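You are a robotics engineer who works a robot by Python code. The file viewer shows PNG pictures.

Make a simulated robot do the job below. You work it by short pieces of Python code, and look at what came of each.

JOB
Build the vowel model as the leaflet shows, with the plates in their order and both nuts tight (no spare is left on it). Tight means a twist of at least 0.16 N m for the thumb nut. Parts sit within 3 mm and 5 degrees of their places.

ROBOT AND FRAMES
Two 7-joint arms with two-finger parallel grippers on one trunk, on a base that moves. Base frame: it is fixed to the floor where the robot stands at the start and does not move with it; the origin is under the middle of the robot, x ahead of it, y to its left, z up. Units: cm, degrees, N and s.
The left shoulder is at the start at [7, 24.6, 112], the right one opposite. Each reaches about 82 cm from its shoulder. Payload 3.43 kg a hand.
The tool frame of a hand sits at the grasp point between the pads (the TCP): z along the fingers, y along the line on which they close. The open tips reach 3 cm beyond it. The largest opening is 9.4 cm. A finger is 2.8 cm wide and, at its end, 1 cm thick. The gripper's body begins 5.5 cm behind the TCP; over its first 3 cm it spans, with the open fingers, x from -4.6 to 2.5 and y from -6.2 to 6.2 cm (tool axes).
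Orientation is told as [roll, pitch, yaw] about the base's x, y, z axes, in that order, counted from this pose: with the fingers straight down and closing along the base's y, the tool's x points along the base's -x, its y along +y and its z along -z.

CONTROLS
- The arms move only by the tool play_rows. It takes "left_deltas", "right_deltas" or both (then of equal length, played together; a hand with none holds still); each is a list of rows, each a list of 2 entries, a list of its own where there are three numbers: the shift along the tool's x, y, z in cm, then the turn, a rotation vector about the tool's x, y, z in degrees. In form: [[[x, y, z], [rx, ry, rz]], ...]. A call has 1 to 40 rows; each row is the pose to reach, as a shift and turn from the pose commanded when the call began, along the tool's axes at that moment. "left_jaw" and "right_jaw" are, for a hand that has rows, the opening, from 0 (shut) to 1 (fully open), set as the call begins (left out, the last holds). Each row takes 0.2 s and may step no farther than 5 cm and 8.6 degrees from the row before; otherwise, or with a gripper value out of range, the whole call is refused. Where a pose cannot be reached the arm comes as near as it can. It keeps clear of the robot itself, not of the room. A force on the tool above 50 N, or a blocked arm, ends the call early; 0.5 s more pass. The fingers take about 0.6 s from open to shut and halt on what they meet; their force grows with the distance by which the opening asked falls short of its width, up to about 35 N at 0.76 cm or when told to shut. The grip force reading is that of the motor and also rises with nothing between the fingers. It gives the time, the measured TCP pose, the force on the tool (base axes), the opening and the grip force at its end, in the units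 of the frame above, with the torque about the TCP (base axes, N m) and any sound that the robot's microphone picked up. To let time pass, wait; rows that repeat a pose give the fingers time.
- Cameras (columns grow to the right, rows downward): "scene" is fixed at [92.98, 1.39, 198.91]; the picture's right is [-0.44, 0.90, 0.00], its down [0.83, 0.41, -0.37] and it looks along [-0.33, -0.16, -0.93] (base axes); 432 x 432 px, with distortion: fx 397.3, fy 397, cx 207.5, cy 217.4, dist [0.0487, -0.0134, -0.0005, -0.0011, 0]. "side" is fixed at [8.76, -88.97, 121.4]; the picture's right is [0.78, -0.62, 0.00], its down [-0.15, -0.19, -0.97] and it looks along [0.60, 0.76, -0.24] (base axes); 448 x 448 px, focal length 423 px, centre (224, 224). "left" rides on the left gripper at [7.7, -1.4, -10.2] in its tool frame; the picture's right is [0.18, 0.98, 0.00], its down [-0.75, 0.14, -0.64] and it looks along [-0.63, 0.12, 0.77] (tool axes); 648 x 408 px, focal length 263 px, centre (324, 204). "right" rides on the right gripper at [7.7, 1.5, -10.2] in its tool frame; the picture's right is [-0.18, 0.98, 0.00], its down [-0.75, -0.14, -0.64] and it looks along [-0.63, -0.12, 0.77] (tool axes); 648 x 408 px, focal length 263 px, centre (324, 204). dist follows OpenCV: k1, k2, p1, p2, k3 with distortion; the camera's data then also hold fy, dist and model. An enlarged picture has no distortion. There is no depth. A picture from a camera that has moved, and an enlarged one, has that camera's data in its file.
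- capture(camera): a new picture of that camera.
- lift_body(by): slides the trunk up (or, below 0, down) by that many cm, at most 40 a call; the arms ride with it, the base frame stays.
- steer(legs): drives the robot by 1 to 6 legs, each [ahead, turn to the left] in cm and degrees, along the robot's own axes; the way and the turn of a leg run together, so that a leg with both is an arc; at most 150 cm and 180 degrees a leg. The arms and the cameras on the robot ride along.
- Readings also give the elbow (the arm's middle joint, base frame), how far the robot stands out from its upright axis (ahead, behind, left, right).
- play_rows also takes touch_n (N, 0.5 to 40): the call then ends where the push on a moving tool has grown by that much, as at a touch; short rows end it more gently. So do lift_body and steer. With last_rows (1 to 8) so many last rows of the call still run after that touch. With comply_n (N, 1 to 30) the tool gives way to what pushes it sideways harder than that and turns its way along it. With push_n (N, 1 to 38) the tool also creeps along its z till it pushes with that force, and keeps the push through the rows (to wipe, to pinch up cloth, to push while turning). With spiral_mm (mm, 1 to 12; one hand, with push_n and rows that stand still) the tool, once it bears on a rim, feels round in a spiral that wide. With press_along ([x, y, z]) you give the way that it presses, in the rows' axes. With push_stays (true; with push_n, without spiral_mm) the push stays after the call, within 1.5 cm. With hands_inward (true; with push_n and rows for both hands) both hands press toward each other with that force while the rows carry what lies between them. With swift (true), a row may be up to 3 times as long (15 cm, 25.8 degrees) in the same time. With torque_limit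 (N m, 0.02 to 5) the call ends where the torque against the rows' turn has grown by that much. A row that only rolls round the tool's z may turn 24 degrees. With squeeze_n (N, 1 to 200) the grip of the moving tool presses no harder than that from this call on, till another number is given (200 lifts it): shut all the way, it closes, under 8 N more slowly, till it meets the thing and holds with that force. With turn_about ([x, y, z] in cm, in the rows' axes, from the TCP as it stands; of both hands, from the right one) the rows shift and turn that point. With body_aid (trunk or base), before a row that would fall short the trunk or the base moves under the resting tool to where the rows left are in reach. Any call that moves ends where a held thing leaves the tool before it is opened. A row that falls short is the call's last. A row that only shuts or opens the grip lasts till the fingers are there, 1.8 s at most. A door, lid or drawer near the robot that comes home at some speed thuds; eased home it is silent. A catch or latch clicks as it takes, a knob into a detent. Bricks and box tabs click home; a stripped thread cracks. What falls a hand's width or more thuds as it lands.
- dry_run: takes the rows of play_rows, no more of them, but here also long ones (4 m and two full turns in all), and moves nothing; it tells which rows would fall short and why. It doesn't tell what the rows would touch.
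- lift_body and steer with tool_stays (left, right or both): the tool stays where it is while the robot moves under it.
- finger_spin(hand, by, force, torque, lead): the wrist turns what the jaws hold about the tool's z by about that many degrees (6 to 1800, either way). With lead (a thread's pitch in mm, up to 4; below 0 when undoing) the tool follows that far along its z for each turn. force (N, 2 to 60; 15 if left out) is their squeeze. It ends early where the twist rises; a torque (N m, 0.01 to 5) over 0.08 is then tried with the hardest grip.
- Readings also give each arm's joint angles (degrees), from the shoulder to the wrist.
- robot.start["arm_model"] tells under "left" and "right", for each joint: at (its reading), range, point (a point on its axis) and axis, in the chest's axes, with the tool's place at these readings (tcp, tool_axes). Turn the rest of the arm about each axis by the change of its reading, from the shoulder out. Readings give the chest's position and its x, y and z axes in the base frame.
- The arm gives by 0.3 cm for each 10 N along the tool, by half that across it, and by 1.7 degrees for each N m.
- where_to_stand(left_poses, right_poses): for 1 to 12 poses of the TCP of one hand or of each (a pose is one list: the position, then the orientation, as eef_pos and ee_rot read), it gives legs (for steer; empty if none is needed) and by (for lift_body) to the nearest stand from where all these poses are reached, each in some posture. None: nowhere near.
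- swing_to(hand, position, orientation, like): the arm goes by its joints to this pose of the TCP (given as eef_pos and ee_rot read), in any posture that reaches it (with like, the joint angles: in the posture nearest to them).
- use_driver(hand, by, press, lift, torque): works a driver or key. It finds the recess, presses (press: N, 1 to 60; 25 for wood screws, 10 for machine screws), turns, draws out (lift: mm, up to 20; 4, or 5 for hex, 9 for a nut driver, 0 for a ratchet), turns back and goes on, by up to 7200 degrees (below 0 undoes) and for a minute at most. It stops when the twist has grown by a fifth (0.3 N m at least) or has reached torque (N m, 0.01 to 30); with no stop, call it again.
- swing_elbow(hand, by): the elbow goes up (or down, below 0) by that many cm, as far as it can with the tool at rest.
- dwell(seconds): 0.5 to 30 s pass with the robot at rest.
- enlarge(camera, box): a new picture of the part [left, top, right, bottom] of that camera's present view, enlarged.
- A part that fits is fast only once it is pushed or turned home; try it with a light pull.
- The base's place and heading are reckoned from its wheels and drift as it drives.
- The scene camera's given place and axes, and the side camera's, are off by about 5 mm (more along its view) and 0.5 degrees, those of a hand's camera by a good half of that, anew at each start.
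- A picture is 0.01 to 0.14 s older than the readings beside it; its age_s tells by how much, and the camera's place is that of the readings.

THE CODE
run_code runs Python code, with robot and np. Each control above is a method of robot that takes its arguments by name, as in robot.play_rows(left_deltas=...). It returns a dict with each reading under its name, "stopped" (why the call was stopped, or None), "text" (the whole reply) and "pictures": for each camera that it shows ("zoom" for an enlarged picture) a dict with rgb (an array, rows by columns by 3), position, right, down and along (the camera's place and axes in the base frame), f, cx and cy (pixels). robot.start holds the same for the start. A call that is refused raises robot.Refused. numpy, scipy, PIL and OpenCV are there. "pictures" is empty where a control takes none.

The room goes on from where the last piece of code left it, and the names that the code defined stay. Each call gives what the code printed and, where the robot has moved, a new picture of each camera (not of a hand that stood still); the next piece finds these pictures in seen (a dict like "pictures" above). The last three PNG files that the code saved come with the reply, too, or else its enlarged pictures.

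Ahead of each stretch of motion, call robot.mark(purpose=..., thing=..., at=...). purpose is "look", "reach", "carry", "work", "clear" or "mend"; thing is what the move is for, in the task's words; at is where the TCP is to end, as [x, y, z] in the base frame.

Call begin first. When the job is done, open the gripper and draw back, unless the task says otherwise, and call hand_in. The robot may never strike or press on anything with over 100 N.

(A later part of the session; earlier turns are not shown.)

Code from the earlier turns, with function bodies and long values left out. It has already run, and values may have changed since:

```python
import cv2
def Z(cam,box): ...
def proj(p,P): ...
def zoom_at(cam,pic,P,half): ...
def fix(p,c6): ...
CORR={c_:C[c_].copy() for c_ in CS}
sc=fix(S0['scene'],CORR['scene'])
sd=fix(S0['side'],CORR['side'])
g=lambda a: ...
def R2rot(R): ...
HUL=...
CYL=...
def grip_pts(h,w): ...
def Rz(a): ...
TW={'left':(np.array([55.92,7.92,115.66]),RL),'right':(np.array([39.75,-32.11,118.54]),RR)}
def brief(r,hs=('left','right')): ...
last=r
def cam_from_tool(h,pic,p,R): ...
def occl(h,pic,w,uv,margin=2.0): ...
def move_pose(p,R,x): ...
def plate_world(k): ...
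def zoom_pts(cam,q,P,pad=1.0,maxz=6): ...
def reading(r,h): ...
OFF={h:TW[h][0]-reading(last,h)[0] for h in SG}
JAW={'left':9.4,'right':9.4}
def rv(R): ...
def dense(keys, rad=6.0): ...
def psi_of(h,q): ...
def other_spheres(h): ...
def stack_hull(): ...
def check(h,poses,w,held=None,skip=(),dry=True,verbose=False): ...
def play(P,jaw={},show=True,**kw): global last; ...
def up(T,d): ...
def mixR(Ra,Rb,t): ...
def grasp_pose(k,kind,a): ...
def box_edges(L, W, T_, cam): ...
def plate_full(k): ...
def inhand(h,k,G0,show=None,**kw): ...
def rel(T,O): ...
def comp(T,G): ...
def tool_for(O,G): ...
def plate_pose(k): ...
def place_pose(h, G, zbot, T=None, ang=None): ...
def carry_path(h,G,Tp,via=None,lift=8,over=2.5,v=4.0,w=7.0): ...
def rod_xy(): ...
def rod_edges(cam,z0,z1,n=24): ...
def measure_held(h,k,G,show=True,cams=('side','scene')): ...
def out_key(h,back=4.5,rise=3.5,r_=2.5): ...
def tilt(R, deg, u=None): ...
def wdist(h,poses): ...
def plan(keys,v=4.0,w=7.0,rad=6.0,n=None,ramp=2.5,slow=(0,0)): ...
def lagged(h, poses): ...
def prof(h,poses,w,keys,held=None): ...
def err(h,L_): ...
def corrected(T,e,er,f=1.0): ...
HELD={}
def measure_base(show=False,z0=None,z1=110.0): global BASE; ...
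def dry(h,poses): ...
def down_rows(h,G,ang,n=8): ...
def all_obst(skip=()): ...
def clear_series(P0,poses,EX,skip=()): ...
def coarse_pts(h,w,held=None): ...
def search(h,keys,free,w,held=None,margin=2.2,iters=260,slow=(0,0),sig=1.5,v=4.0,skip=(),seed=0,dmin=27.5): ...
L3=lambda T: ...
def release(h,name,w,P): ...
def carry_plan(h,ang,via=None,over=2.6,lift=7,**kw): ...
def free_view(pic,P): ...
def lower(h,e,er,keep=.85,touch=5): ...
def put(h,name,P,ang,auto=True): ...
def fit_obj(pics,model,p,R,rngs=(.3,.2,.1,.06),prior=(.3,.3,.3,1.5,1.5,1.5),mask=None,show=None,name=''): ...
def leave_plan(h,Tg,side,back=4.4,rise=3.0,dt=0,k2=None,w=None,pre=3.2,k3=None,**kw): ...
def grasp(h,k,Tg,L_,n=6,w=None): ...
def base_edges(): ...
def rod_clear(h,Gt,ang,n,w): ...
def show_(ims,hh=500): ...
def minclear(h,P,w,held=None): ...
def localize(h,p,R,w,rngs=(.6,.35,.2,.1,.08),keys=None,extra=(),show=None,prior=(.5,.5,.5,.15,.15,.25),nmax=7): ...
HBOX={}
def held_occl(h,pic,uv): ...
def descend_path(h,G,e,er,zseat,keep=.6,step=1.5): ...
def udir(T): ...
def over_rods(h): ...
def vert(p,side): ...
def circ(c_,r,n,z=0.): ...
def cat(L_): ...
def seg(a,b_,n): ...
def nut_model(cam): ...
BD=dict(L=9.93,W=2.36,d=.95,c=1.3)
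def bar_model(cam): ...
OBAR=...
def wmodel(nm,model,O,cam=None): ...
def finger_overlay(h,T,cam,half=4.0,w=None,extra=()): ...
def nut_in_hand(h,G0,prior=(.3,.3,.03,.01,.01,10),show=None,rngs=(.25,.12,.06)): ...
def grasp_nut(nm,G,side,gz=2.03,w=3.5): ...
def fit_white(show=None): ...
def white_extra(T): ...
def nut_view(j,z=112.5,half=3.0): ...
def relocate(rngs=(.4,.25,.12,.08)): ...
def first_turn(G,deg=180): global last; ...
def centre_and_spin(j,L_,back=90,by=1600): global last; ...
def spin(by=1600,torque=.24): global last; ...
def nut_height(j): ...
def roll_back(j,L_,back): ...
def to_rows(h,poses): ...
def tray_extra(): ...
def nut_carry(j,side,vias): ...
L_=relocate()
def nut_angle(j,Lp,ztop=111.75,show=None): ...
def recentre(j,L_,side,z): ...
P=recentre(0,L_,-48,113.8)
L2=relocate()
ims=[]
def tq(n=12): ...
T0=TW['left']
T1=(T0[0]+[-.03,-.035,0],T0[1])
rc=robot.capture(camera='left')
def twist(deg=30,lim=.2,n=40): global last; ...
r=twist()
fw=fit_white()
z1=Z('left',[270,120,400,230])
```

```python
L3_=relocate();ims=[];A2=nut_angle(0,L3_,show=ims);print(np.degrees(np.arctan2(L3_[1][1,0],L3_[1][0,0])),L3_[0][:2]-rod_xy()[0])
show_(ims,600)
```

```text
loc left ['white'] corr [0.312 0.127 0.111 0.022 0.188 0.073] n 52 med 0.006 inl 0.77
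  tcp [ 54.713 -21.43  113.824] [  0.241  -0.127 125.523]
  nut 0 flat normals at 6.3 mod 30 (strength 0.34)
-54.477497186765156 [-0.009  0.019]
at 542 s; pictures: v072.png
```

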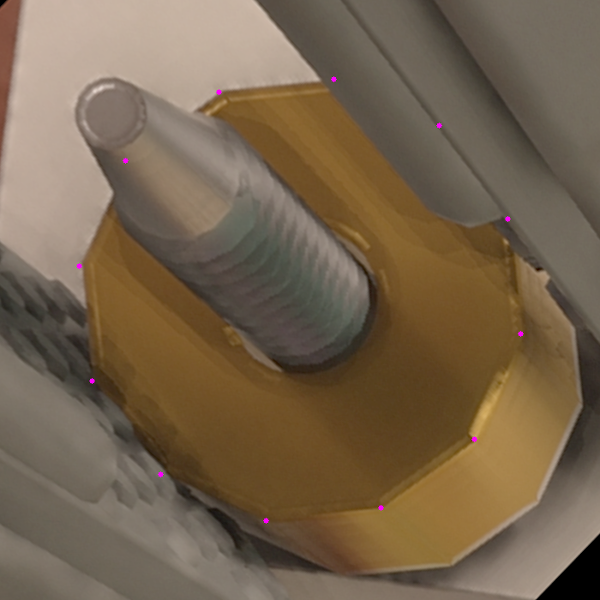

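```python
r=twist(3,.4,5)
print(r['left_torque'],r['left_force'])
L3_=relocate();ims=[];A3=nut_angle(0,L3_,show=ims);print(np.degrees(np.arctan2(L3_[1][1,0],L3_[1][0,0])),L3_[0][:2]-rod_xy()[0])
show_(ims,300)
```

```text
t 542.9 stopped stopped in row 4 (left hand): the torque grew by the amount asked; the commanded pose is now the measured one | base [15.87, -22.56, 1.9] chest [15.74, -22.19, 122.81]
  left [54.24, -21.59, 113.85] [0.1, 0.0, 124.9] F [-0.1, 1.1, -0.2] T [0.01, -0.02, -0.03] w 2.43 35.1 
     q [105.1, 21.5, 92.2, 107.7, -36.7, -113.8, -112.5] elb [48.33, 11.23, 130.24]
  >> left joints allow a turn about the tool's z of: [90.0, -350.0]
  >> stopped in row 4 (left hand): the torque grew by the amount asked; the commanded pose is now the measured one
[0.01, -0.02, -0.03] [-0.1, 1.1, -0.2]
loc left ['white'] corr [0.311 0.128 0.117 0.042 0.189 0.157] n 53 med 0.007 inl 0.70
  tcp [ 54.712 -21.429 113.83 ] [  0.231  -0.143 125.207]
  nut 0 flat normals at 6.2 mod 30 (strength 0.40)
-54.7932589675728 [-0.009  0.02 ]
at 543 s; pictures: scene, side, v073.png
```

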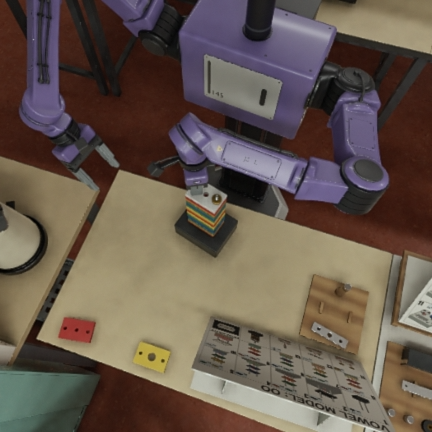

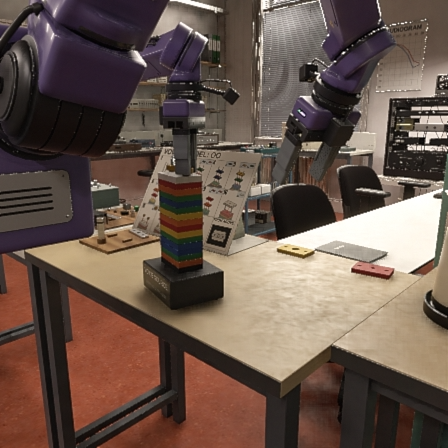

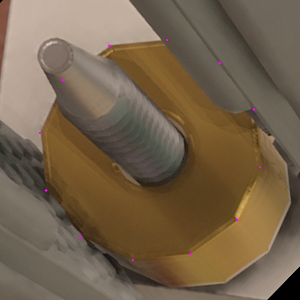

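```python
T0=TW['left']
r=robot.play_rows(left_deltas=[[[0,0,0],[0,0,.4]],[[0,0,0],[0,0,.8]],[[0,0,0],[0,0,1.0]]]);last=r;brief(r,['left'])
TW['left']=(T0[0],Rz(-1.0)@T0[1])
L3_=relocate();ims=[];A4=nut_angle(0,L3_,show=ims);print(np.degrees(np.arctan2(L3_[1][1,0],L3_[1][0,0])))
show_(ims,300)
```

```text
t 543.7 stopped None | base [15.87, -22.56, 1.9] chest [15.73, -22.2, 122.81]
  left [54.24, -21.59, 113.85] [0.1, 0.0, 124.8] F [-0.8, 0.3, -0.5] T [0.03, 0.03, 0.47] w 2.43 34.9 
     q [105.1, 21.5, 92.2, 107.7, -36.7, -113.8, -112.7] elb [48.33, 11.23, 130.24]
  >> left joints allow a turn about the tool's z of: [90.0, -360.0]
loc left ['white'] corr [0.308 0.131 0.116 0.081 0.182 0.781] n 55 med 0.013 inl 0.78
  tcp [ 54.709 -21.426 113.829] [  0.205  -0.17  124.83 ]
  nut 0 flat normals at 5.9 mod 30 (strength 0.41)
-55.169638546379716
at 544 s; pictures: scene, side, v074.png
```

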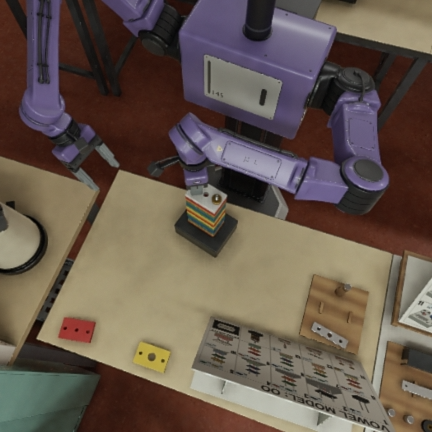

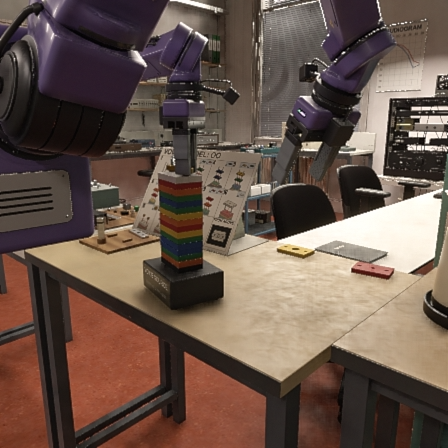

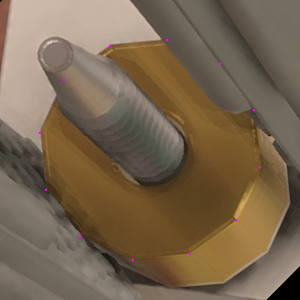

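```python
ims=[];B0=nut_angle(1,L3_,show=ims)
z=fix(zoom_at('scene',sc,[*rod_xy()[1],111.75],2.5),CORR['scene']);ims.append(g(z['rgb']))
show_(ims,450)
print(CYL,list(HUL.keys()),HELD.keys())
```

```text
nut 1 flat normals at 1.8 mod 30 (strength 0.70)
{'rodR': (54.71, -21.46, 0.4, 113.745), 'rodL': (55.57, -15.13, 0.4, 113.745), 'mic': (55.52, 24.33, 1.0, 93.45), 'lamp': (84.5, -68, 10, 112), 'nutA': (np.float64(55.57457970631008), np.float64(-15.122632529381956), 1.35, 111.75)} ['leaflet', 'easel', 'base', 'table', 'tray', 'ribA', 'ribB', 'bar'] dict_keys(['left'])
at 544 s; pictures: v075.png
```

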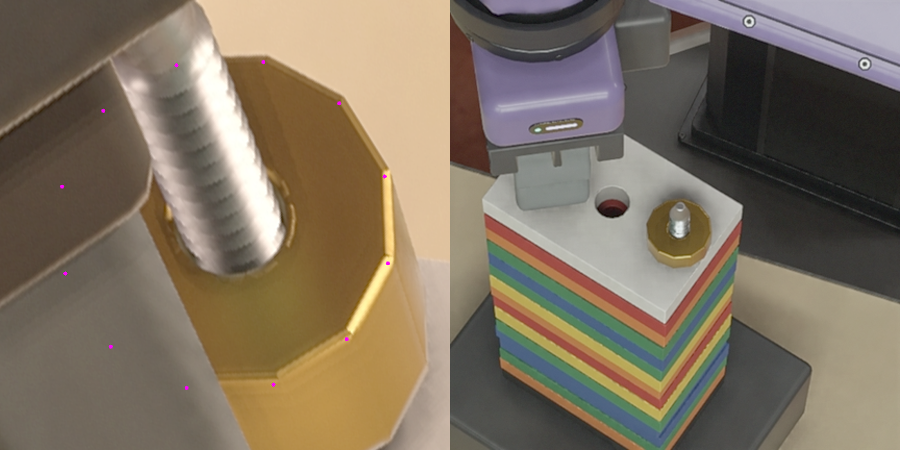

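```python
HELD.pop('left',None);HBOX.pop('left',None) if isinstance(HBOX,dict) else None
CYL['nutB']=(*[float(a) for a in rod_xy()[0]],1.35,111.75)
# express the commanded pose in the vision frame (commanded = true + 0.8 deg further clockwise, under load)
s_true=np.degrees(np.arctan2(L3_[1][1,0],L3_[1][0,0]))
Tc=(L3_[0]-[.12,.10,.03],Rz(-.75)@L3_[1]);TW['left']=Tc
o=np.array([.12,.10,.03]);A=np.array([*rod_xy()[0],113.8])-o;B=np.array([*rod_xy()[1],113.8])-o
keys=[Tc,(*vert(A+[0,0,3.9],-35),1.2),(*vert(B+[0,0,3.9],20),1.2),vert(B,31.8)]
import inspect
P=plan(keys,v=2.0,w=8.0,slow=(0,1.5));print(len(P));dry('left',P)
C=clear_series(np.vstack(grip_pts('left',4.2)),lagged('left',P),all_obst())
for k,c_ in C.items():
    if c_.min()<3: print(k,np.round(c_,1))
for p in P: print(np.round(p[0],2),round(np.degrees(np.arctan2(p[1][1,0],p[1][0,0]))),end=' | ')
```

```text
15
stack [0.4 0.4 0.4 0.5 0.6 0.8 1.  1.2 1.4 1.8 2.1 2.4 2.7 3.  3.3 3.5 3.7 3.9 4.  4.1 4.1 4.2 4.2 4.2 4.2 4.2 4.2 4.2 4.2 4.2 4.2 4.2 4.2 4.2 4.2 4.2 4.2
 4.2 4.2 4.2 4.1 4.  3.9 3.7 3.5 3.2 2.8 2.4 2.1 1.8 1.6 1.3 1.1 0.9 0.8 0.6 0.5 0.5 0.4 0.4]
rodR [1.6 1.6 1.6 1.6 1.6 1.6 1.6 1.6 1.6 1.6 1.6 1.6 1.6 1.6 1.7 1.7 1.6 1.5 1.5 1.4 1.3 1.1 1.  0.9 0.9 0.9 0.9 0.9 0.9 0.9 0.9 0.9 0.9 1.  1.1 1.2 1.3
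 1.5 1.6 1.7 1.8 1.9 2.1 2.2 2.3 2.4 2.4 2.5 2.5 2.6 2.5 2.4 2.4 2.4 2.3 2.3 2.3 2.3 2.3 2.3]
rodL [2.9 2.9 2.9 2.9 2.9 2.9 2.9 2.9 2.9 2.9 2.9 2.8 2.8 2.7 2.6 2.5 2.4 2.3 2.2 2.1 1.9 1.8 1.7 1.6 1.4 1.3 1.1 1.  1.  0.9 0.9 0.9 0.9 0.9 0.9 0.9 0.9
 0.9 1.  1.1 1.2 1.2 1.3 1.4 1.5 1.5 1.6 1.6 1.6 1.7 1.7 1.7 1.7 1.7 1.7 1.7 1.7 1.7 1.7 1.7]
nutA [2.2 2.2 2.2 2.2 2.2 2.2 2.1 2.1 2.  2.  2.1 2.2 2.3 2.4 2.6 2.7 2.8 2.9 2.9 2.9 2.9 2.9 2.9 2.9 2.9 2.9 2.9 2.9 2.9 2.9 2.9 2.9 2.9 2.9 2.9 2.9 2.9
 2.9 2.9 2.9 2.8 2.7 2.6 2.5 2.2 1.9 1.6 1.3 1.1 0.9 0.8 0.7 0.7 0.7 0.7 0.7 0.7 0.7 0.7 0.7]
nutB [0.6 0.6 0.6 0.6 0.6 0.6 0.6 0.6 0.6 0.8 1.  1.3 1.6 1.8 2.1 2.4 2.5 2.6 2.7 2.8 2.8 2.9 2.9 2.9 2.9 2.9 2.9 2.9 2.9 2.9 2.9 2.9 2.9 2.9 2.9 2.9 2.9
 2.9 2.9 2.9 2.9 2.8 2.8 2.7 2.5 2.3 2.1 1.9 1.8 1.7 1.6 1.6 1.7 1.7 1.7 1.7 1.7 1.7 1.7 1.7]
[ 54.59 -21.53 114.  ] -55 | [ 54.59 -21.53 114.96] -50 | [ 54.6  -21.54 116.4 ] -42 | [ 54.64 -21.24 117.38] -34 | [ 54.74 -20.51 117.66] -26 | [ 54.86 -19.6  117.67] -18 | [ 54.99 -18.69 117.67] -10 | [ 55.11 -17.78 117.67] -2 | [ 55.23 -16.86 117.67] 6 | [ 55.35 -15.97 117.62] 14 | [ 55.45 -15.29 116.96] 22 | [ 55.45 -15.22 115.3 ] 27 | [ 55.45 -15.22 114.39] 30 | [ 55.45 -15.22 113.87] 32 | [ 55.45 -15.22 113.77] 32 |
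at 544 s; pictures: scene, side
```

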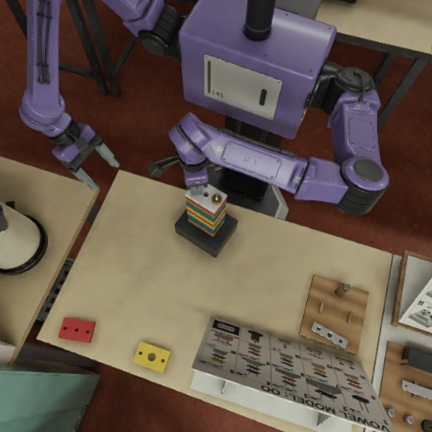

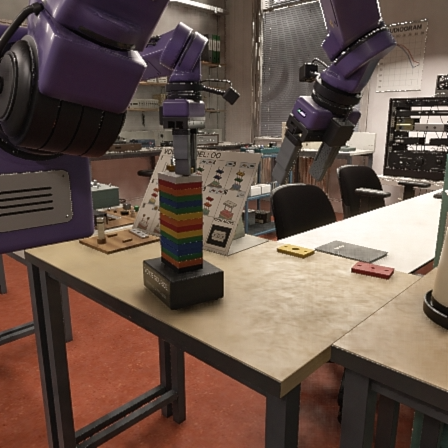

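```python
robot.mark(purpose='clear',thing='thumb nut',at=L3(P[3]))
r=play({'left':[TW['left']]},jaw={'left':4.2},show=False)
robot.mark(purpose='reach',thing='thumb nut',at=L3(P[-1]))
r=play({'left':P})
L_=relocate();print('off',L_[0][:2]-rod_xy()[1],np.degrees(np.arctan2(L_[1][1,0],L_[1][0,0])))
ims=[];B1=nut_angle(1,L_,show=ims);nut_angle(0,L_,show=ims);show_(ims,400)
```

```text
reading - target left [-0.355 -0.007  0.03 ] [-0.117 -0.191  0.2  ] psi 116
t 547.7 stopped None | base [15.87, -22.56, 1.9] chest [15.51, -22.16, 122.98]
  left [55.1, -15.23, 113.8] [0.2, 0.1, -148.0] F [-0.1, 0.4, 0.7] T [0.01, 0.01, 0.03] w 4.2 0.1 
     q [125.4, 31.1, 71.7, 114.5, -33.4, -95.1, -45.5] elb [43.4, 16.09, 137.48]
  >> left joints allow a turn about the tool's z of: [180.0, -270.0]
loc left ['white'] corr [ 0.062  0.146 -0.055 -0.046  0.112  0.161] n 64 med 0.010 inl 0.89
  tcp [ 55.517 -15.076 113.715] [  -0.02    -0.119 -148.039]
off [-0.058  0.046] 31.961224472227126
  nut 1 flat normals at 2.0 mod 30 (strength 0.61)
  nut 0 flat normals at 19.2 mod 30 (strength 0.13)
at 548 s; pictures: scene, left, side, v076.png
```

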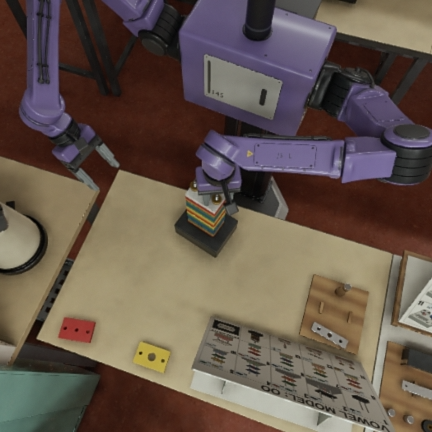

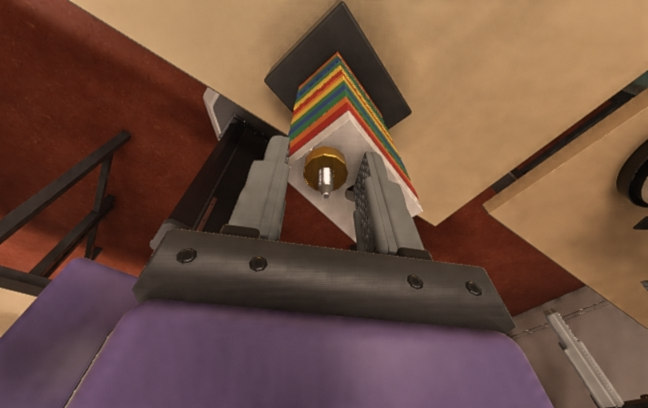

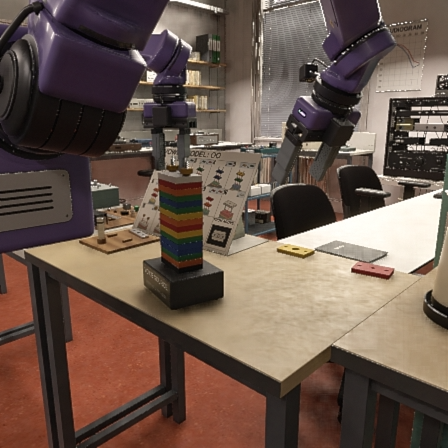

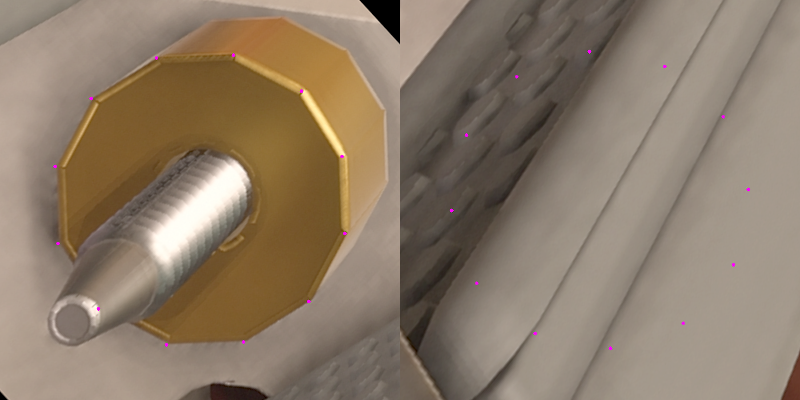

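```python
T0=TW['left'];T1=(T0[0]+[.06,-.05,.06],T0[1])
robot.mark(purpose='work',thing='thumb nut',at=L3(T1))
r=play({'left':[T1]},jaw={'left':0})
r=twist(22,.3,40)
L_=relocate();print('off',L_[0][:2]-rod_xy()[1],np.degrees(np.arctan2(L_[1][1,0],L_[1][0,0])))
ims=[];B2=nut_angle(1,L_,show=ims);show_(ims,400)
fw=fit_white();print(fw[0],np.degrees(np.arctan2(fw[1][1,0],fw[1][0,0])))
```

```text
reading - target left [-0.325  0.023 -0.05 ] [-0.117 -0.191  0.2  ] psi 116
t 548.5 stopped None | base [15.87, -22.56, 1.9] chest [15.51, -22.13, 122.98]
  left [55.19, -15.25, 113.78] [0.2, 0.1, -148.0] F [-2.0, 0.5, -0.1] T [-0.05, 0.0, -0.05] w 2.38 34.9 
     q [125.4, 30.9, 71.7, 114.2, -33.3, -95.1, -45.6] elb [43.57, 15.94, 137.5]
  >> left joints allow a turn about the tool's z of: [180.0, -270.0]
t 555.4 stopped stopped in row 23 (left hand): the torque grew by the amount asked; the commanded pose is now the measured one | base [15.87, -22.56, 1.9] chest [15.5, -22.17, 122.99]
  left [55.24, -15.23, 113.79] [-0.1, 0.1, -159.1] F [-1.4, 0.1, 0.9] T [0.03, 0.02, -0.16] w 2.3 34.6 
     q [123.6, 31.2, 73.4, 114.0, -33.6, -97.2, -55.2] elb [43.7, 15.79, 136.42]
  >> left joints allow a turn about the tool's z of: [170.0, -280.0]
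  >> stopped in row 23 (left hand): the torque grew by the amount asked; the commanded pose is now the measured one
loc left ['white'] corr [ 0.203  0.069  0.101  0.029  0.179 -0.096] n 52 med 0.013 inl 0.77
  tcp [ 55.604 -15.128 113.754] [  -0.191   -0.057 -159.046]
off [ 0.03  -0.006] 20.95373242136463
  nut 1 flat normals at 28.5 mod 30 (strength 0.53)
fit white corr [ 0.009  0.007  0.008  0.014  0.027 -0.123] n 231 med 0.018 inl 0.60
[ 55.125 -18.26  110.344] 82.3902287959108
at 555 s; pictures: scene, left, side, v077.png
```

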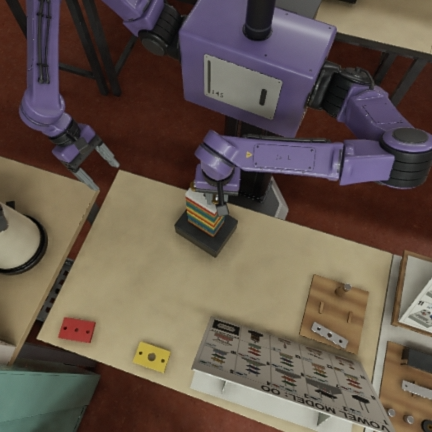

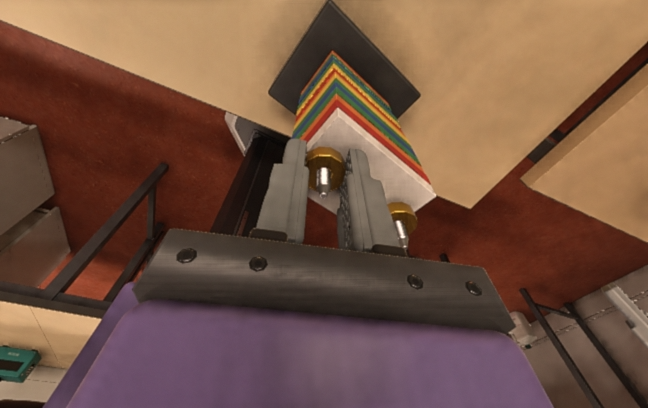

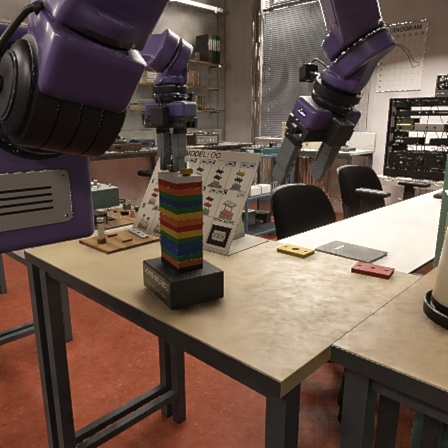

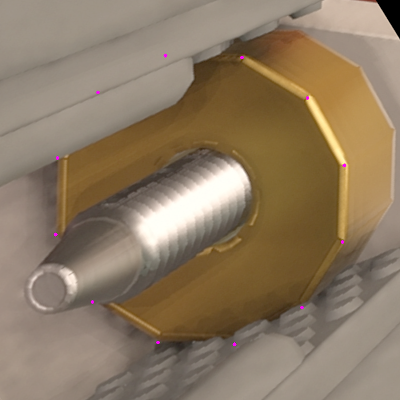

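```python
T0=TW['left']
r=robot.play_rows(left_deltas=[[[0,0,0],[0,0,.5]],[[0,0,0],[0,0,.9]],[[0,0,0],[0,0,1.2]]]);last=r;brief(r,['left'])
TW['left']=(T0[0],Rz(-1.2)@T0[1])
L_=relocate();ims=[];B3=nut_angle(1,L_,show=ims);print(np.degrees(np.arctan2(L_[1][1,0],L_[1][0,0])))
show_(ims,300)
```

```text
t 556.2 stopped None | base [15.87, -22.56, 1.9] chest [15.5, -22.16, 122.98]
  left [55.24, -15.23, 113.79] [-0.1, 0.1, -159.2] F [-0.1, -0.1, 0.2] T [-0.03, 0.0, 0.25] w 2.3 34.8 
     q [123.6, 31.2, 73.4, 113.9, -33.5, -97.2, -55.4] elb [43.7, 15.79, 136.42]
  >> left joints allow a turn about the tool's z of: [160.0, -290.0]
loc left ['white'] corr [0.22  0.073 0.118 0.085 0.103 0.64 ] n 53 med 0.013 inl 0.81
  tcp [ 55.621 -15.124 113.771] [  -0.215    0.033 -159.51 ]
  nut 1 flat normals at 28.0 mod 30 (strength 0.53)
20.49035601961753
at 556 s; pictures: scene, side, v078.png
```

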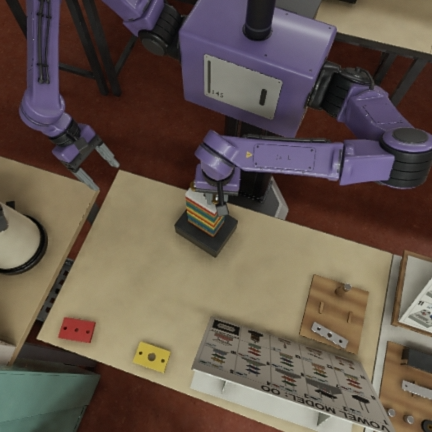

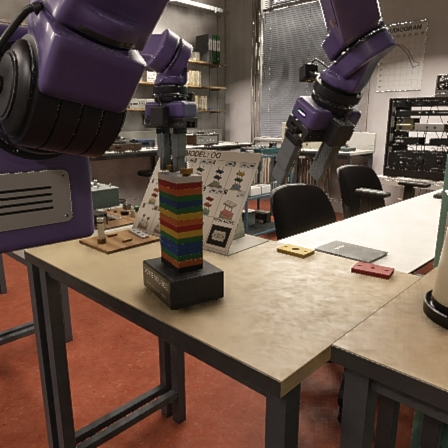

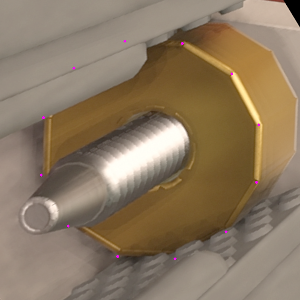

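```python
T0=TW['left']
r=robot.play_rows(left_deltas=[[[0,0,0],[0,0,.3]],[[0,0,0],[0,0,.5]]]);last=r;brief(r,['left'])
TW['left']=(T0[0],Rz(-.5)@T0[1])
L_=relocate();ims=[];B3=nut_angle(1,L_,show=ims);print(np.degrees(np.arctan2(L_[1][1,0],L_[1][0,0])))
ims+=[nut_height(1),nut_height(0)]
show_(ims,400)
```

```text
t 556.7 stopped None | base [15.87, -22.56, 1.9] chest [15.5, -22.16, 122.98]
  left [55.24, -15.23, 113.79] [-0.1, 0.2, -159.7] F [-1.3, 0.5, -0.4] T [0.03, 0.03, 0.32] w 2.3 34.3 
     q [123.5, 31.2, 73.5, 113.9, -33.6, -97.2, -55.8] elb [43.5, 15.88, 136.45]
  >> left joints allow a turn about the tool's z of: [160.0, -290.0]
loc left ['white'] corr [0.225 0.077 0.116 0.084 0.115 0.637] n 53 med 0.013 inl 0.79
  tcp [ 55.626 -15.12  113.769] [  -0.218    0.02  -160.014]
  nut 1 flat normals at 27.5 mod 30 (strength 0.53)
19.986441535575775
at 557 s; pictures: scene, side, v079.png
```

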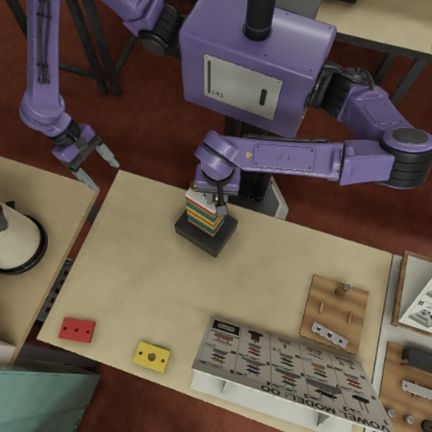

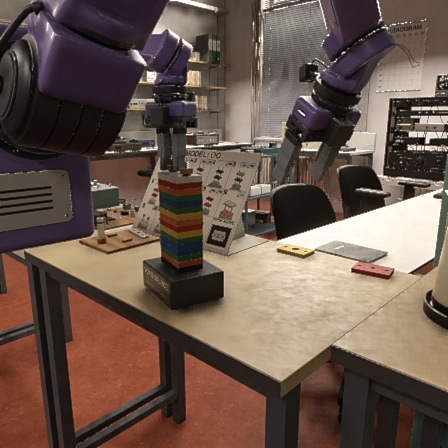

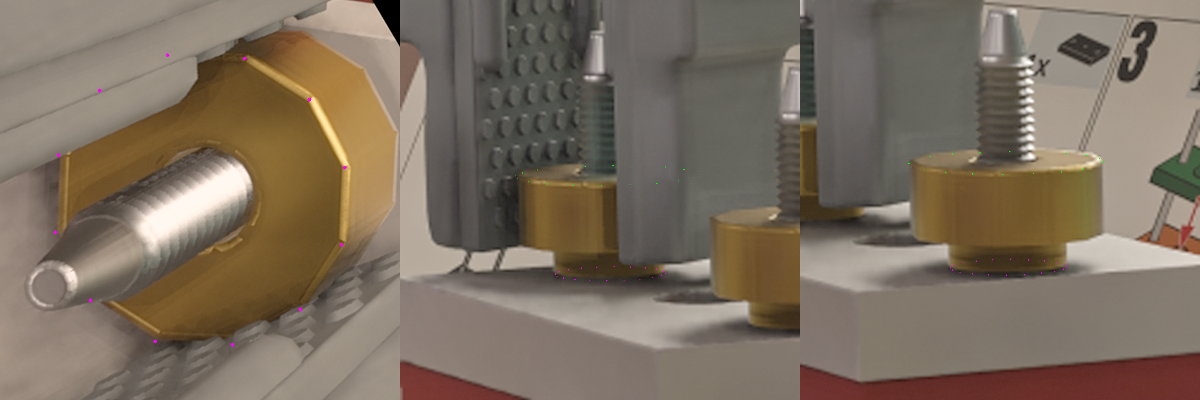

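```python
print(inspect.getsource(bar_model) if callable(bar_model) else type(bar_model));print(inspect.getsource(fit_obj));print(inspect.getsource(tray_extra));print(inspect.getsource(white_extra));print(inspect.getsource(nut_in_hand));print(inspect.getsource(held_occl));print(OBAR,HBOX)
z1=fix(zoom_at('scene',sc,[62,25,87],11),CORR['scene']);z2=fix(zoom_at('side',sd,[62,25,89],11),CORR['side'])
show_([g(z1['rgb']),g(z2['rgb'])],600)
```

```text
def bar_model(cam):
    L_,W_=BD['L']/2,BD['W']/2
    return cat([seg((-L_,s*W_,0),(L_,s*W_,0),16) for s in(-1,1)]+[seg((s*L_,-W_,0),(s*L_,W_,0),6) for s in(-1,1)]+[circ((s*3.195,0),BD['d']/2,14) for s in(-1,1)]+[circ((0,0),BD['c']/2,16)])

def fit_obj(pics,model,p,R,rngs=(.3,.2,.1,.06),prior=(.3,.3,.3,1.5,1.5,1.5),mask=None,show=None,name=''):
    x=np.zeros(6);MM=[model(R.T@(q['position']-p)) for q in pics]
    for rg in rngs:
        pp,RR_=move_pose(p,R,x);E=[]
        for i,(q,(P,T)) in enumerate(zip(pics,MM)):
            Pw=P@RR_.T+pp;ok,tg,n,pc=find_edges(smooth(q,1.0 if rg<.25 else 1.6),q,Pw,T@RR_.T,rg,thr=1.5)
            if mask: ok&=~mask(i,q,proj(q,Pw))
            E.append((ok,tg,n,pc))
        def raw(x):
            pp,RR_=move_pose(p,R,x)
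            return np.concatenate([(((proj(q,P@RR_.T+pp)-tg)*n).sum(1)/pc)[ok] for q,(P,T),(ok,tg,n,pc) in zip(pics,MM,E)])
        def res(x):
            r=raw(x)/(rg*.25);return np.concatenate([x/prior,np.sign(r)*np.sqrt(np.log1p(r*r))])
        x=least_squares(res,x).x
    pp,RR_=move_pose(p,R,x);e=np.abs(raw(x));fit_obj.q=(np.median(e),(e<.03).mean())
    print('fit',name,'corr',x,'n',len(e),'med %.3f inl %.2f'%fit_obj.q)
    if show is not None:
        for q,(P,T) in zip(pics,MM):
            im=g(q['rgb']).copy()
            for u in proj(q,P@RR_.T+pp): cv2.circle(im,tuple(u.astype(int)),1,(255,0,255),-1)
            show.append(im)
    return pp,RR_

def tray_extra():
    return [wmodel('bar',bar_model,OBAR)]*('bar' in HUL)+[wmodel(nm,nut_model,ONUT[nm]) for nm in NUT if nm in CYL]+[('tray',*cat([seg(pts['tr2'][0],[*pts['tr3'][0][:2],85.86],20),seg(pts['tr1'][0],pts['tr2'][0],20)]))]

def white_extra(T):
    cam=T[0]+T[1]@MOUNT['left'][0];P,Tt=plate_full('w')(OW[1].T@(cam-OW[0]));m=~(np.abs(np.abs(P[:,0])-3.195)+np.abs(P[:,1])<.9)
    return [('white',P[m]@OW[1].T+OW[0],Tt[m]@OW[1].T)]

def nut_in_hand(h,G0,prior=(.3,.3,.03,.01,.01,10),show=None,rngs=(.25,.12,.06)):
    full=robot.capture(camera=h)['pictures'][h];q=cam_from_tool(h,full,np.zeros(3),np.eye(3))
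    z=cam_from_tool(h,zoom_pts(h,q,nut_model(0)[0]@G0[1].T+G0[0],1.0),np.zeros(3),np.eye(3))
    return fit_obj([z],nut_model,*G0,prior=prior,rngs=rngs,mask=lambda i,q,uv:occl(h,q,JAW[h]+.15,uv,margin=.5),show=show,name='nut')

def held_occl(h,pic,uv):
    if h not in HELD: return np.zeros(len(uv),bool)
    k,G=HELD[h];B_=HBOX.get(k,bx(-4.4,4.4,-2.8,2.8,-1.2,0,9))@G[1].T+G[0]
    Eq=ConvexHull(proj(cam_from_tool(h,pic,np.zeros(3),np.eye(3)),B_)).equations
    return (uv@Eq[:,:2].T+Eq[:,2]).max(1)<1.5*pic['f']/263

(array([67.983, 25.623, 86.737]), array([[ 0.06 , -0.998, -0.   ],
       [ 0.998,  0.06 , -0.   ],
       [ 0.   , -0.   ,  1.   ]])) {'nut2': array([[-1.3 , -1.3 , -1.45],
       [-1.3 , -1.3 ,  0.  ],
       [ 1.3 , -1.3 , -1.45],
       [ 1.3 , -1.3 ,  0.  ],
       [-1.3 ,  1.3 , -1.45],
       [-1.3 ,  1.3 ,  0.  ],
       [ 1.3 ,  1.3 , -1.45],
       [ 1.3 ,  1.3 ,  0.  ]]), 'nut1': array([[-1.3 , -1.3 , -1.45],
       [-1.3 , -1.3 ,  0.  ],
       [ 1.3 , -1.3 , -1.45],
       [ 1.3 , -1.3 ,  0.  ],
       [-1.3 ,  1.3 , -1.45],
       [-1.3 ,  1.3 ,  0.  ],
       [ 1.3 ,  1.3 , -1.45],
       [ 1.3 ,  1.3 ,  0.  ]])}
at 557 s; pictures: v080.png
```

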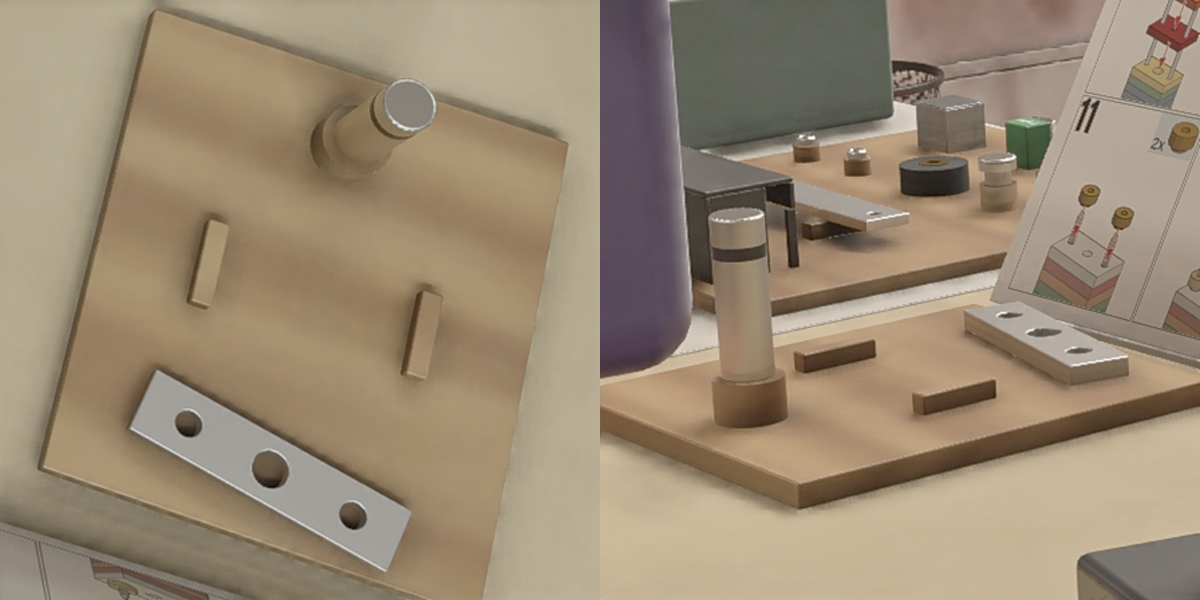

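```python
z2=fix(zoom_at('side',sd,[68,25.6,86.4],3.6),CORR['side'])
im=cv2.resize(g(z2['rgb']),None,fx=2,fy=2,interpolation=cv2.INTER_CUBIC)
P_,T_=bar_model(0)
for dz,col in((0,(255,0,255)),(-.87,(0,255,0))):
    for u in proj(z2,(P_[:44]+[0,0,dz])@OBAR[1].T+OBAR[0])*2: cv2.circle(im,tuple(np.round(u).astype(int)),1,col,-1)
za=Z('scene',[190,310,300,420]);zb=Z('scene',[280,330,390,432])
show_([im],800)
show_([np.rot90(g(za['rgb']),2),np.rot90(g(zb['rgb']),2)],700)
print(BD)
```

```text
{'L': 9.93, 'W': 2.36, 'd': 0.95, 'c': 1.3}
at 557 s; pictures: v081.png, v082.png
```

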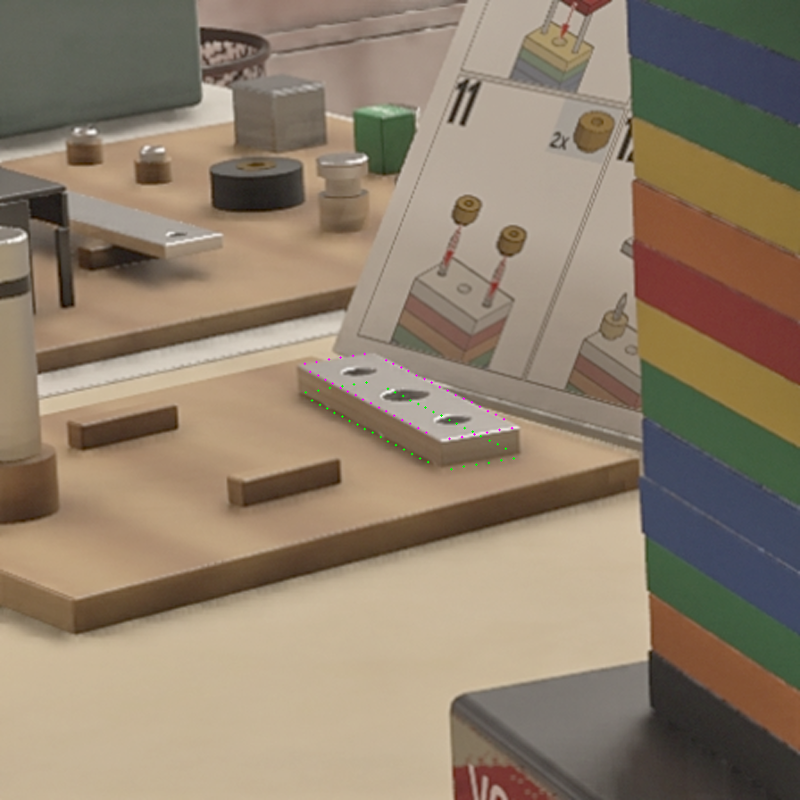

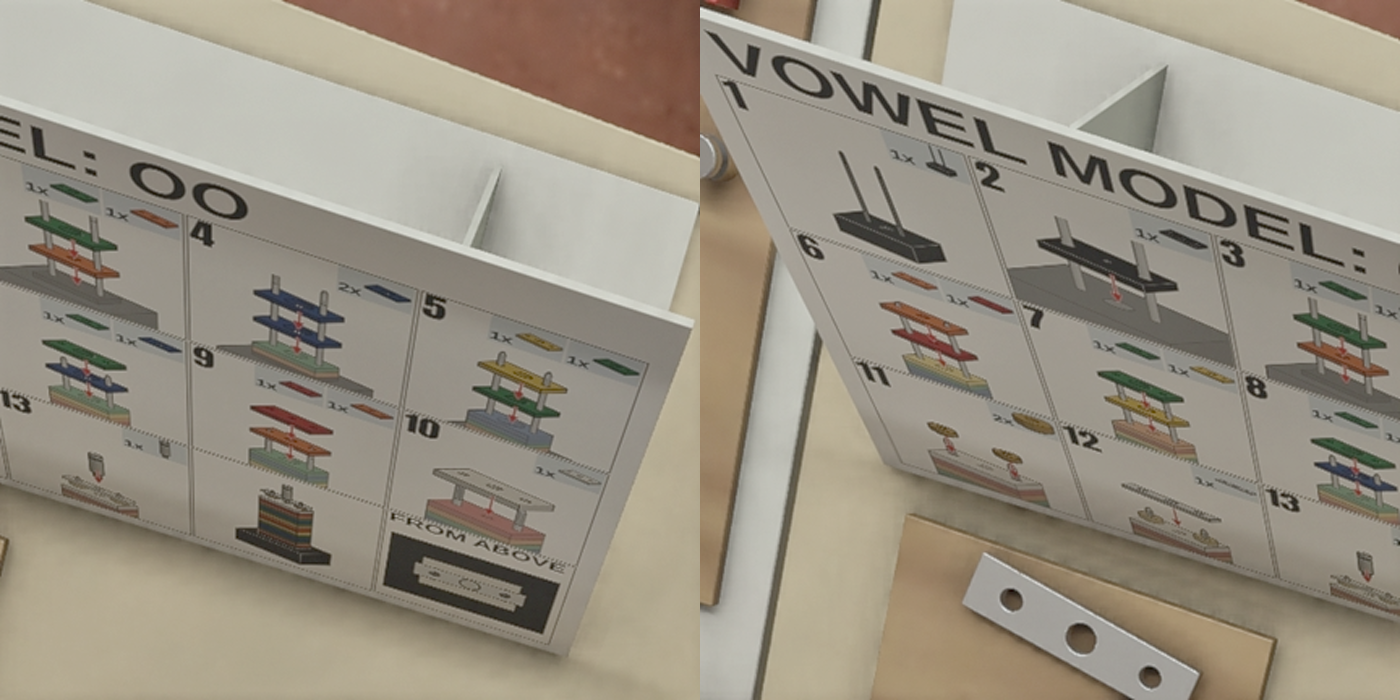

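```python
TW['left']=(L_[0]-[.12,.10,.03],Rz(-.5)@L_[1])
Tc=TW['left'];ba=np.degrees(np.arctan2(OBAR[1][1,0],OBAR[1][0,0]))
GB=vert([OBAR[0][0]-.12,OBAR[0][1]-.1,89.05],ba);HB=up(GB,2.4)
keys=[Tc,(*vert(Tc[0]+[0,0,5.0],28),2.0),(*vert([62.5,5,112],55),10),(*vert(GB[0]+[-.5,-1,9],ba-3),4),HB]
P=search('left',keys,[2],4.2,slow=(0,3));dry('left',P);minclear('left',P,4.2);minclear('left',[HB,GB],4.2)
for p in P: print(np.round(p[0],1),round(np.degrees(np.arctan2(p[1][1,0],p[1][0,0]))),end=' | ')
```

```text
search pen 0.88 rows 19 wd 39..53
   rodR [2.0, 2.1, 2.8, 5.3, 9.0, 12.9, 17.0, 20.9, 23.7, 26.3, 28.8, 31.3, 34.1, 36.9, 39.5, 41.7, 42.8, 43.3, 43.5]
   rodL [1.6, 1.6, 1.4, 1.7, 3.9, 7.5, 11.3, 15.1, 18.2, 20.4, 22.7, 25.1, 27.8, 30.5, 33.1, 35.3, 36.5, 37.0, 37.2]
{'leaflet': 3.7, 'table': 3.7, 'tray': 2.7, 'ribA': 2.2, 'ribB': 2.2, 'bar': 1.8, 'stack': 0.3, 'rodR': 2.0, 'rodL': 1.4, 'nutA': 0.7, 'nutB': 1.5}
{'leaflet': 4.0, 'table': 2.9, 'tray': 1.9, 'ribA': 3.7, 'ribB': 1.2, 'bar': 1.0, 'stack': -0.5, 'rodL': 0.9, 'nutA': -0.0}
[ 55.5 -15.2 114.3] 20 | [ 55.5 -15.2 116.8] 25 | [ 56.7 -13.1 118.8] 31 | [ 58.5  -9.6 118.8] 36 | [ 60.3  -6.1 118.8] 41 | [ 62.1  -2.6 118.6] 46 | [ 63.6   0.9 117.7] 50 | [ 64.7   4.3 116.2] 55 | [ 65.5   7.5 114.1] 60 | [ 65.9  10.5 111.6] 64 | [ 66.2  13.3 108.8] 68 | [ 66.5  16.1 106.1] 72 | [ 66.8  18.9 103.4] 76 | [ 67.1  21.7 100.7] 80 | [67.4 24.  97.6] 83 | [67.6 25.1 94.4] 85 | [67.8 25.3 92.7] 86 | [67.8 25.5 91.6] 86 | [67.9 25.5 91.4] 87 |
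at 557 s; pictures: scene, side
```

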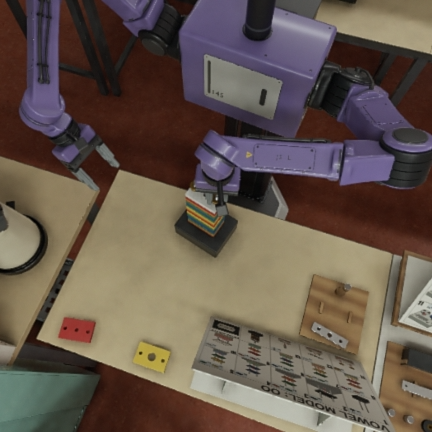

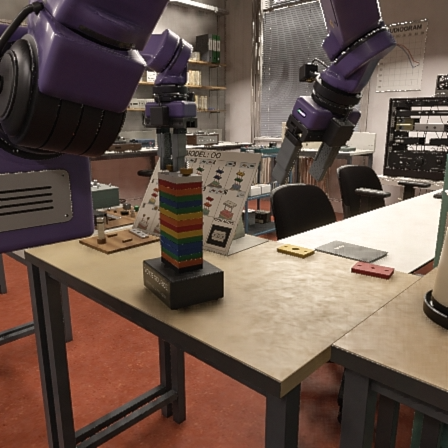

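```python
robot.mark(purpose='clear',thing='thumb nut',at=L3(P[2]))
r=play({'left':[TW['left']]},jaw={'left':4.2},show=False);brief(r,['left'])
robot.mark(purpose='reach',thing='bar',at=L3(GB))
r=play({'left':P})
ims=[];L_=localize('left',*TW['left'],JAW['left'],keys=[],extra=tray_extra(),show=ims);print(L_[0],R2rot(L_[1]))
full=robot.capture(camera='left')['pictures']['left'];q=cam_from_tool('left',full,L_[0],L_[1])
zb=cam_from_tool('left',zoom_pts('left',q,bar_model(0)[0]@OBAR[1].T+OBAR[0],.8),L_[0],L_[1])
OB2=fit_obj([zb],bar_model,*OBAR,prior=(.2,.2,.02,.1,.1,1),mask=lambda i,q,uv:occl('left',q,JAW['left'],uv),show=ims,name='bar')
show_(ims[1:],700)
```

```text
t 557.3 stopped None | base [15.87, -22.56, 1.9] chest [15.52, -22.17, 122.98]
  left [55.18, -15.29, 113.89] [-0.1, 0.0, -160.2] F [0.0, 0.6, -0.1] T [-0.01, 0.01, -0.02] w 4.21 0.0 
     q [123.4, 31.2, 73.6, 113.9, -33.6, -97.3, -56.2] elb [43.74, 15.84, 136.69]
  >> left joints allow a turn about the tool's z of: [160.0, -290.0]
  reading - target left [-0.353  0.017 -0.09 ] [-0.094  0.106  0.017] psi 115
t 561.6 stopped None | base [15.87, -22.56, 1.9] chest [15.51, -22.15, 123.02]
  left [67.51, 25.54, 91.36] [-0.1, -0.1, -93.4] F [0.3, 0.2, -0.2] T [-0.01, -0.03, -0.02] w 4.21 0.1 
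     q [100.8, 61.2, 52.9, 76.7, -56.0, -76.3, -63.0] elb [37.02, 27.39, 124.38]
  >> left joints allow a turn about the tool's z of: [110.0, -300.0]
loc left ['bar', 'tray'] corr [-0.009 -0.013 -0.016  0.001 -0.146  0.311] n 104 med 0.011 inl 0.97
[67.854 25.51  91.434] [  0.146   0.009 -93.106]
fit bar corr [ 0.001 -0.001 -0.002  0.106 -0.036  0.115] n 88 med 0.011 inl 0.95
at 562 s; pictures: scene, left, side, v083.png
```

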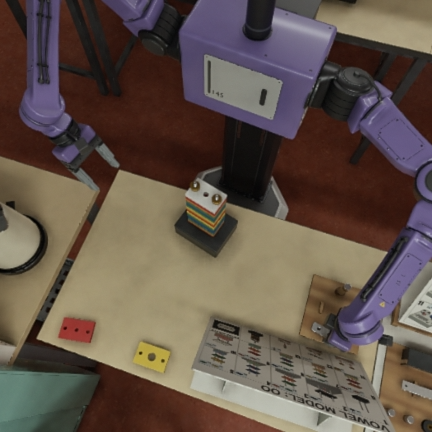

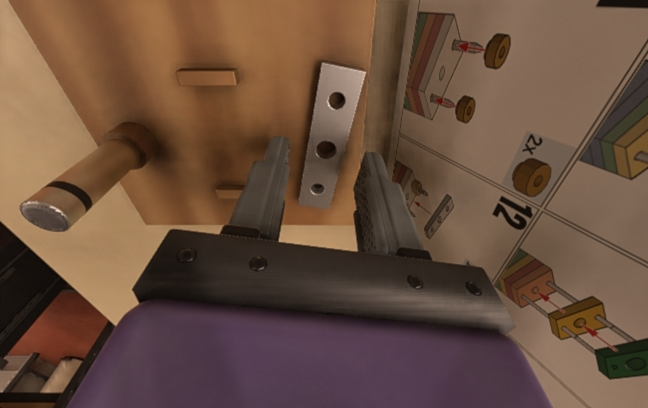

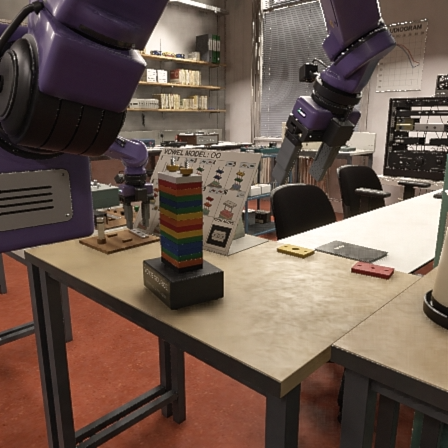

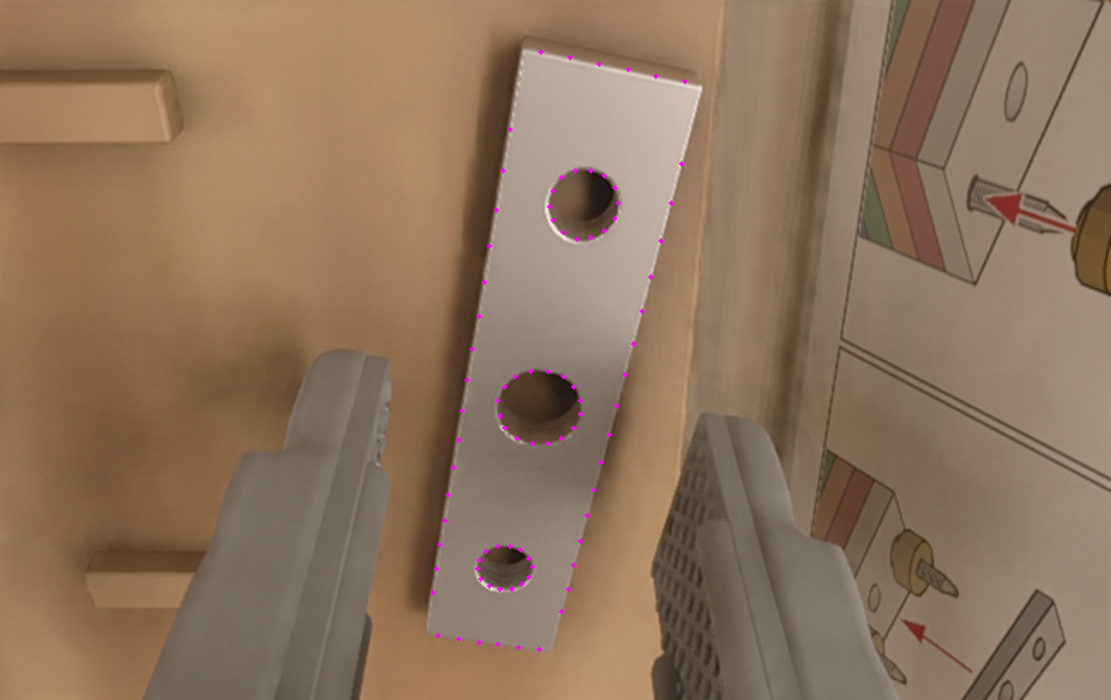

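```python
MIC=np.array([55.52,24.33,93.45])
def mic_model(cam):
    # frame: top centre, z up; top rim and the two silhouette lines
    d=np.array([cam[0],cam[1],0.]);D=np.linalg.norm(d);d/=D;n=np.array([-d[1],d[0],0]);r_=MD['r'];c_=r_/D;s_=np.sqrt(1-c_*c_)
    out=[circ((0,0),r_-MD['ch'],24)]
    for s in(-1,1):
        b=r_*(c_*d+s*s_*n);out.append(seg(b+[0,0,-.6],b+[0,0,-5.4],18))
    return cat(out)
MD=dict(r=.965,ch=.0)
zm=cam_from_tool('left',zoom_pts('left',q,np.array([MIC+[a,b,c] for a in(-1.4,1.4) for b in(-1.4,1.4) for c in(0,-7.6)]),.3),L_[0],L_[1])
zs=[zm,fix(zoom_at('side',sd,MIC-[0,0,3.5],4.5),CORR['side']),fix(zoom_at('scene',sc,MIC-[0,0,3.5],4.5),CORR['scene'])]
ims=[];OM=fit_obj(zs,mic_model,MIC,np.eye(3),prior=(.3,.3,.3,1,1,.01),rngs=(.2,.1,.06),show=ims,name='mic');print(OM[0])
show_(ims,600)
za=Z('left',[390,130,520,290]);zb=Z('side',[195,185,262,255])
show_([g(za['rgb']),g(zb['rgb'])],700)
```

```text
fit mic corr [-0.011 -0.021 -0.011  0.468 -0.491 -0.   ] n 175 med 0.025 inl 0.54
[55.509 24.309 93.439]
at 562 s; pictures: v085.png
```

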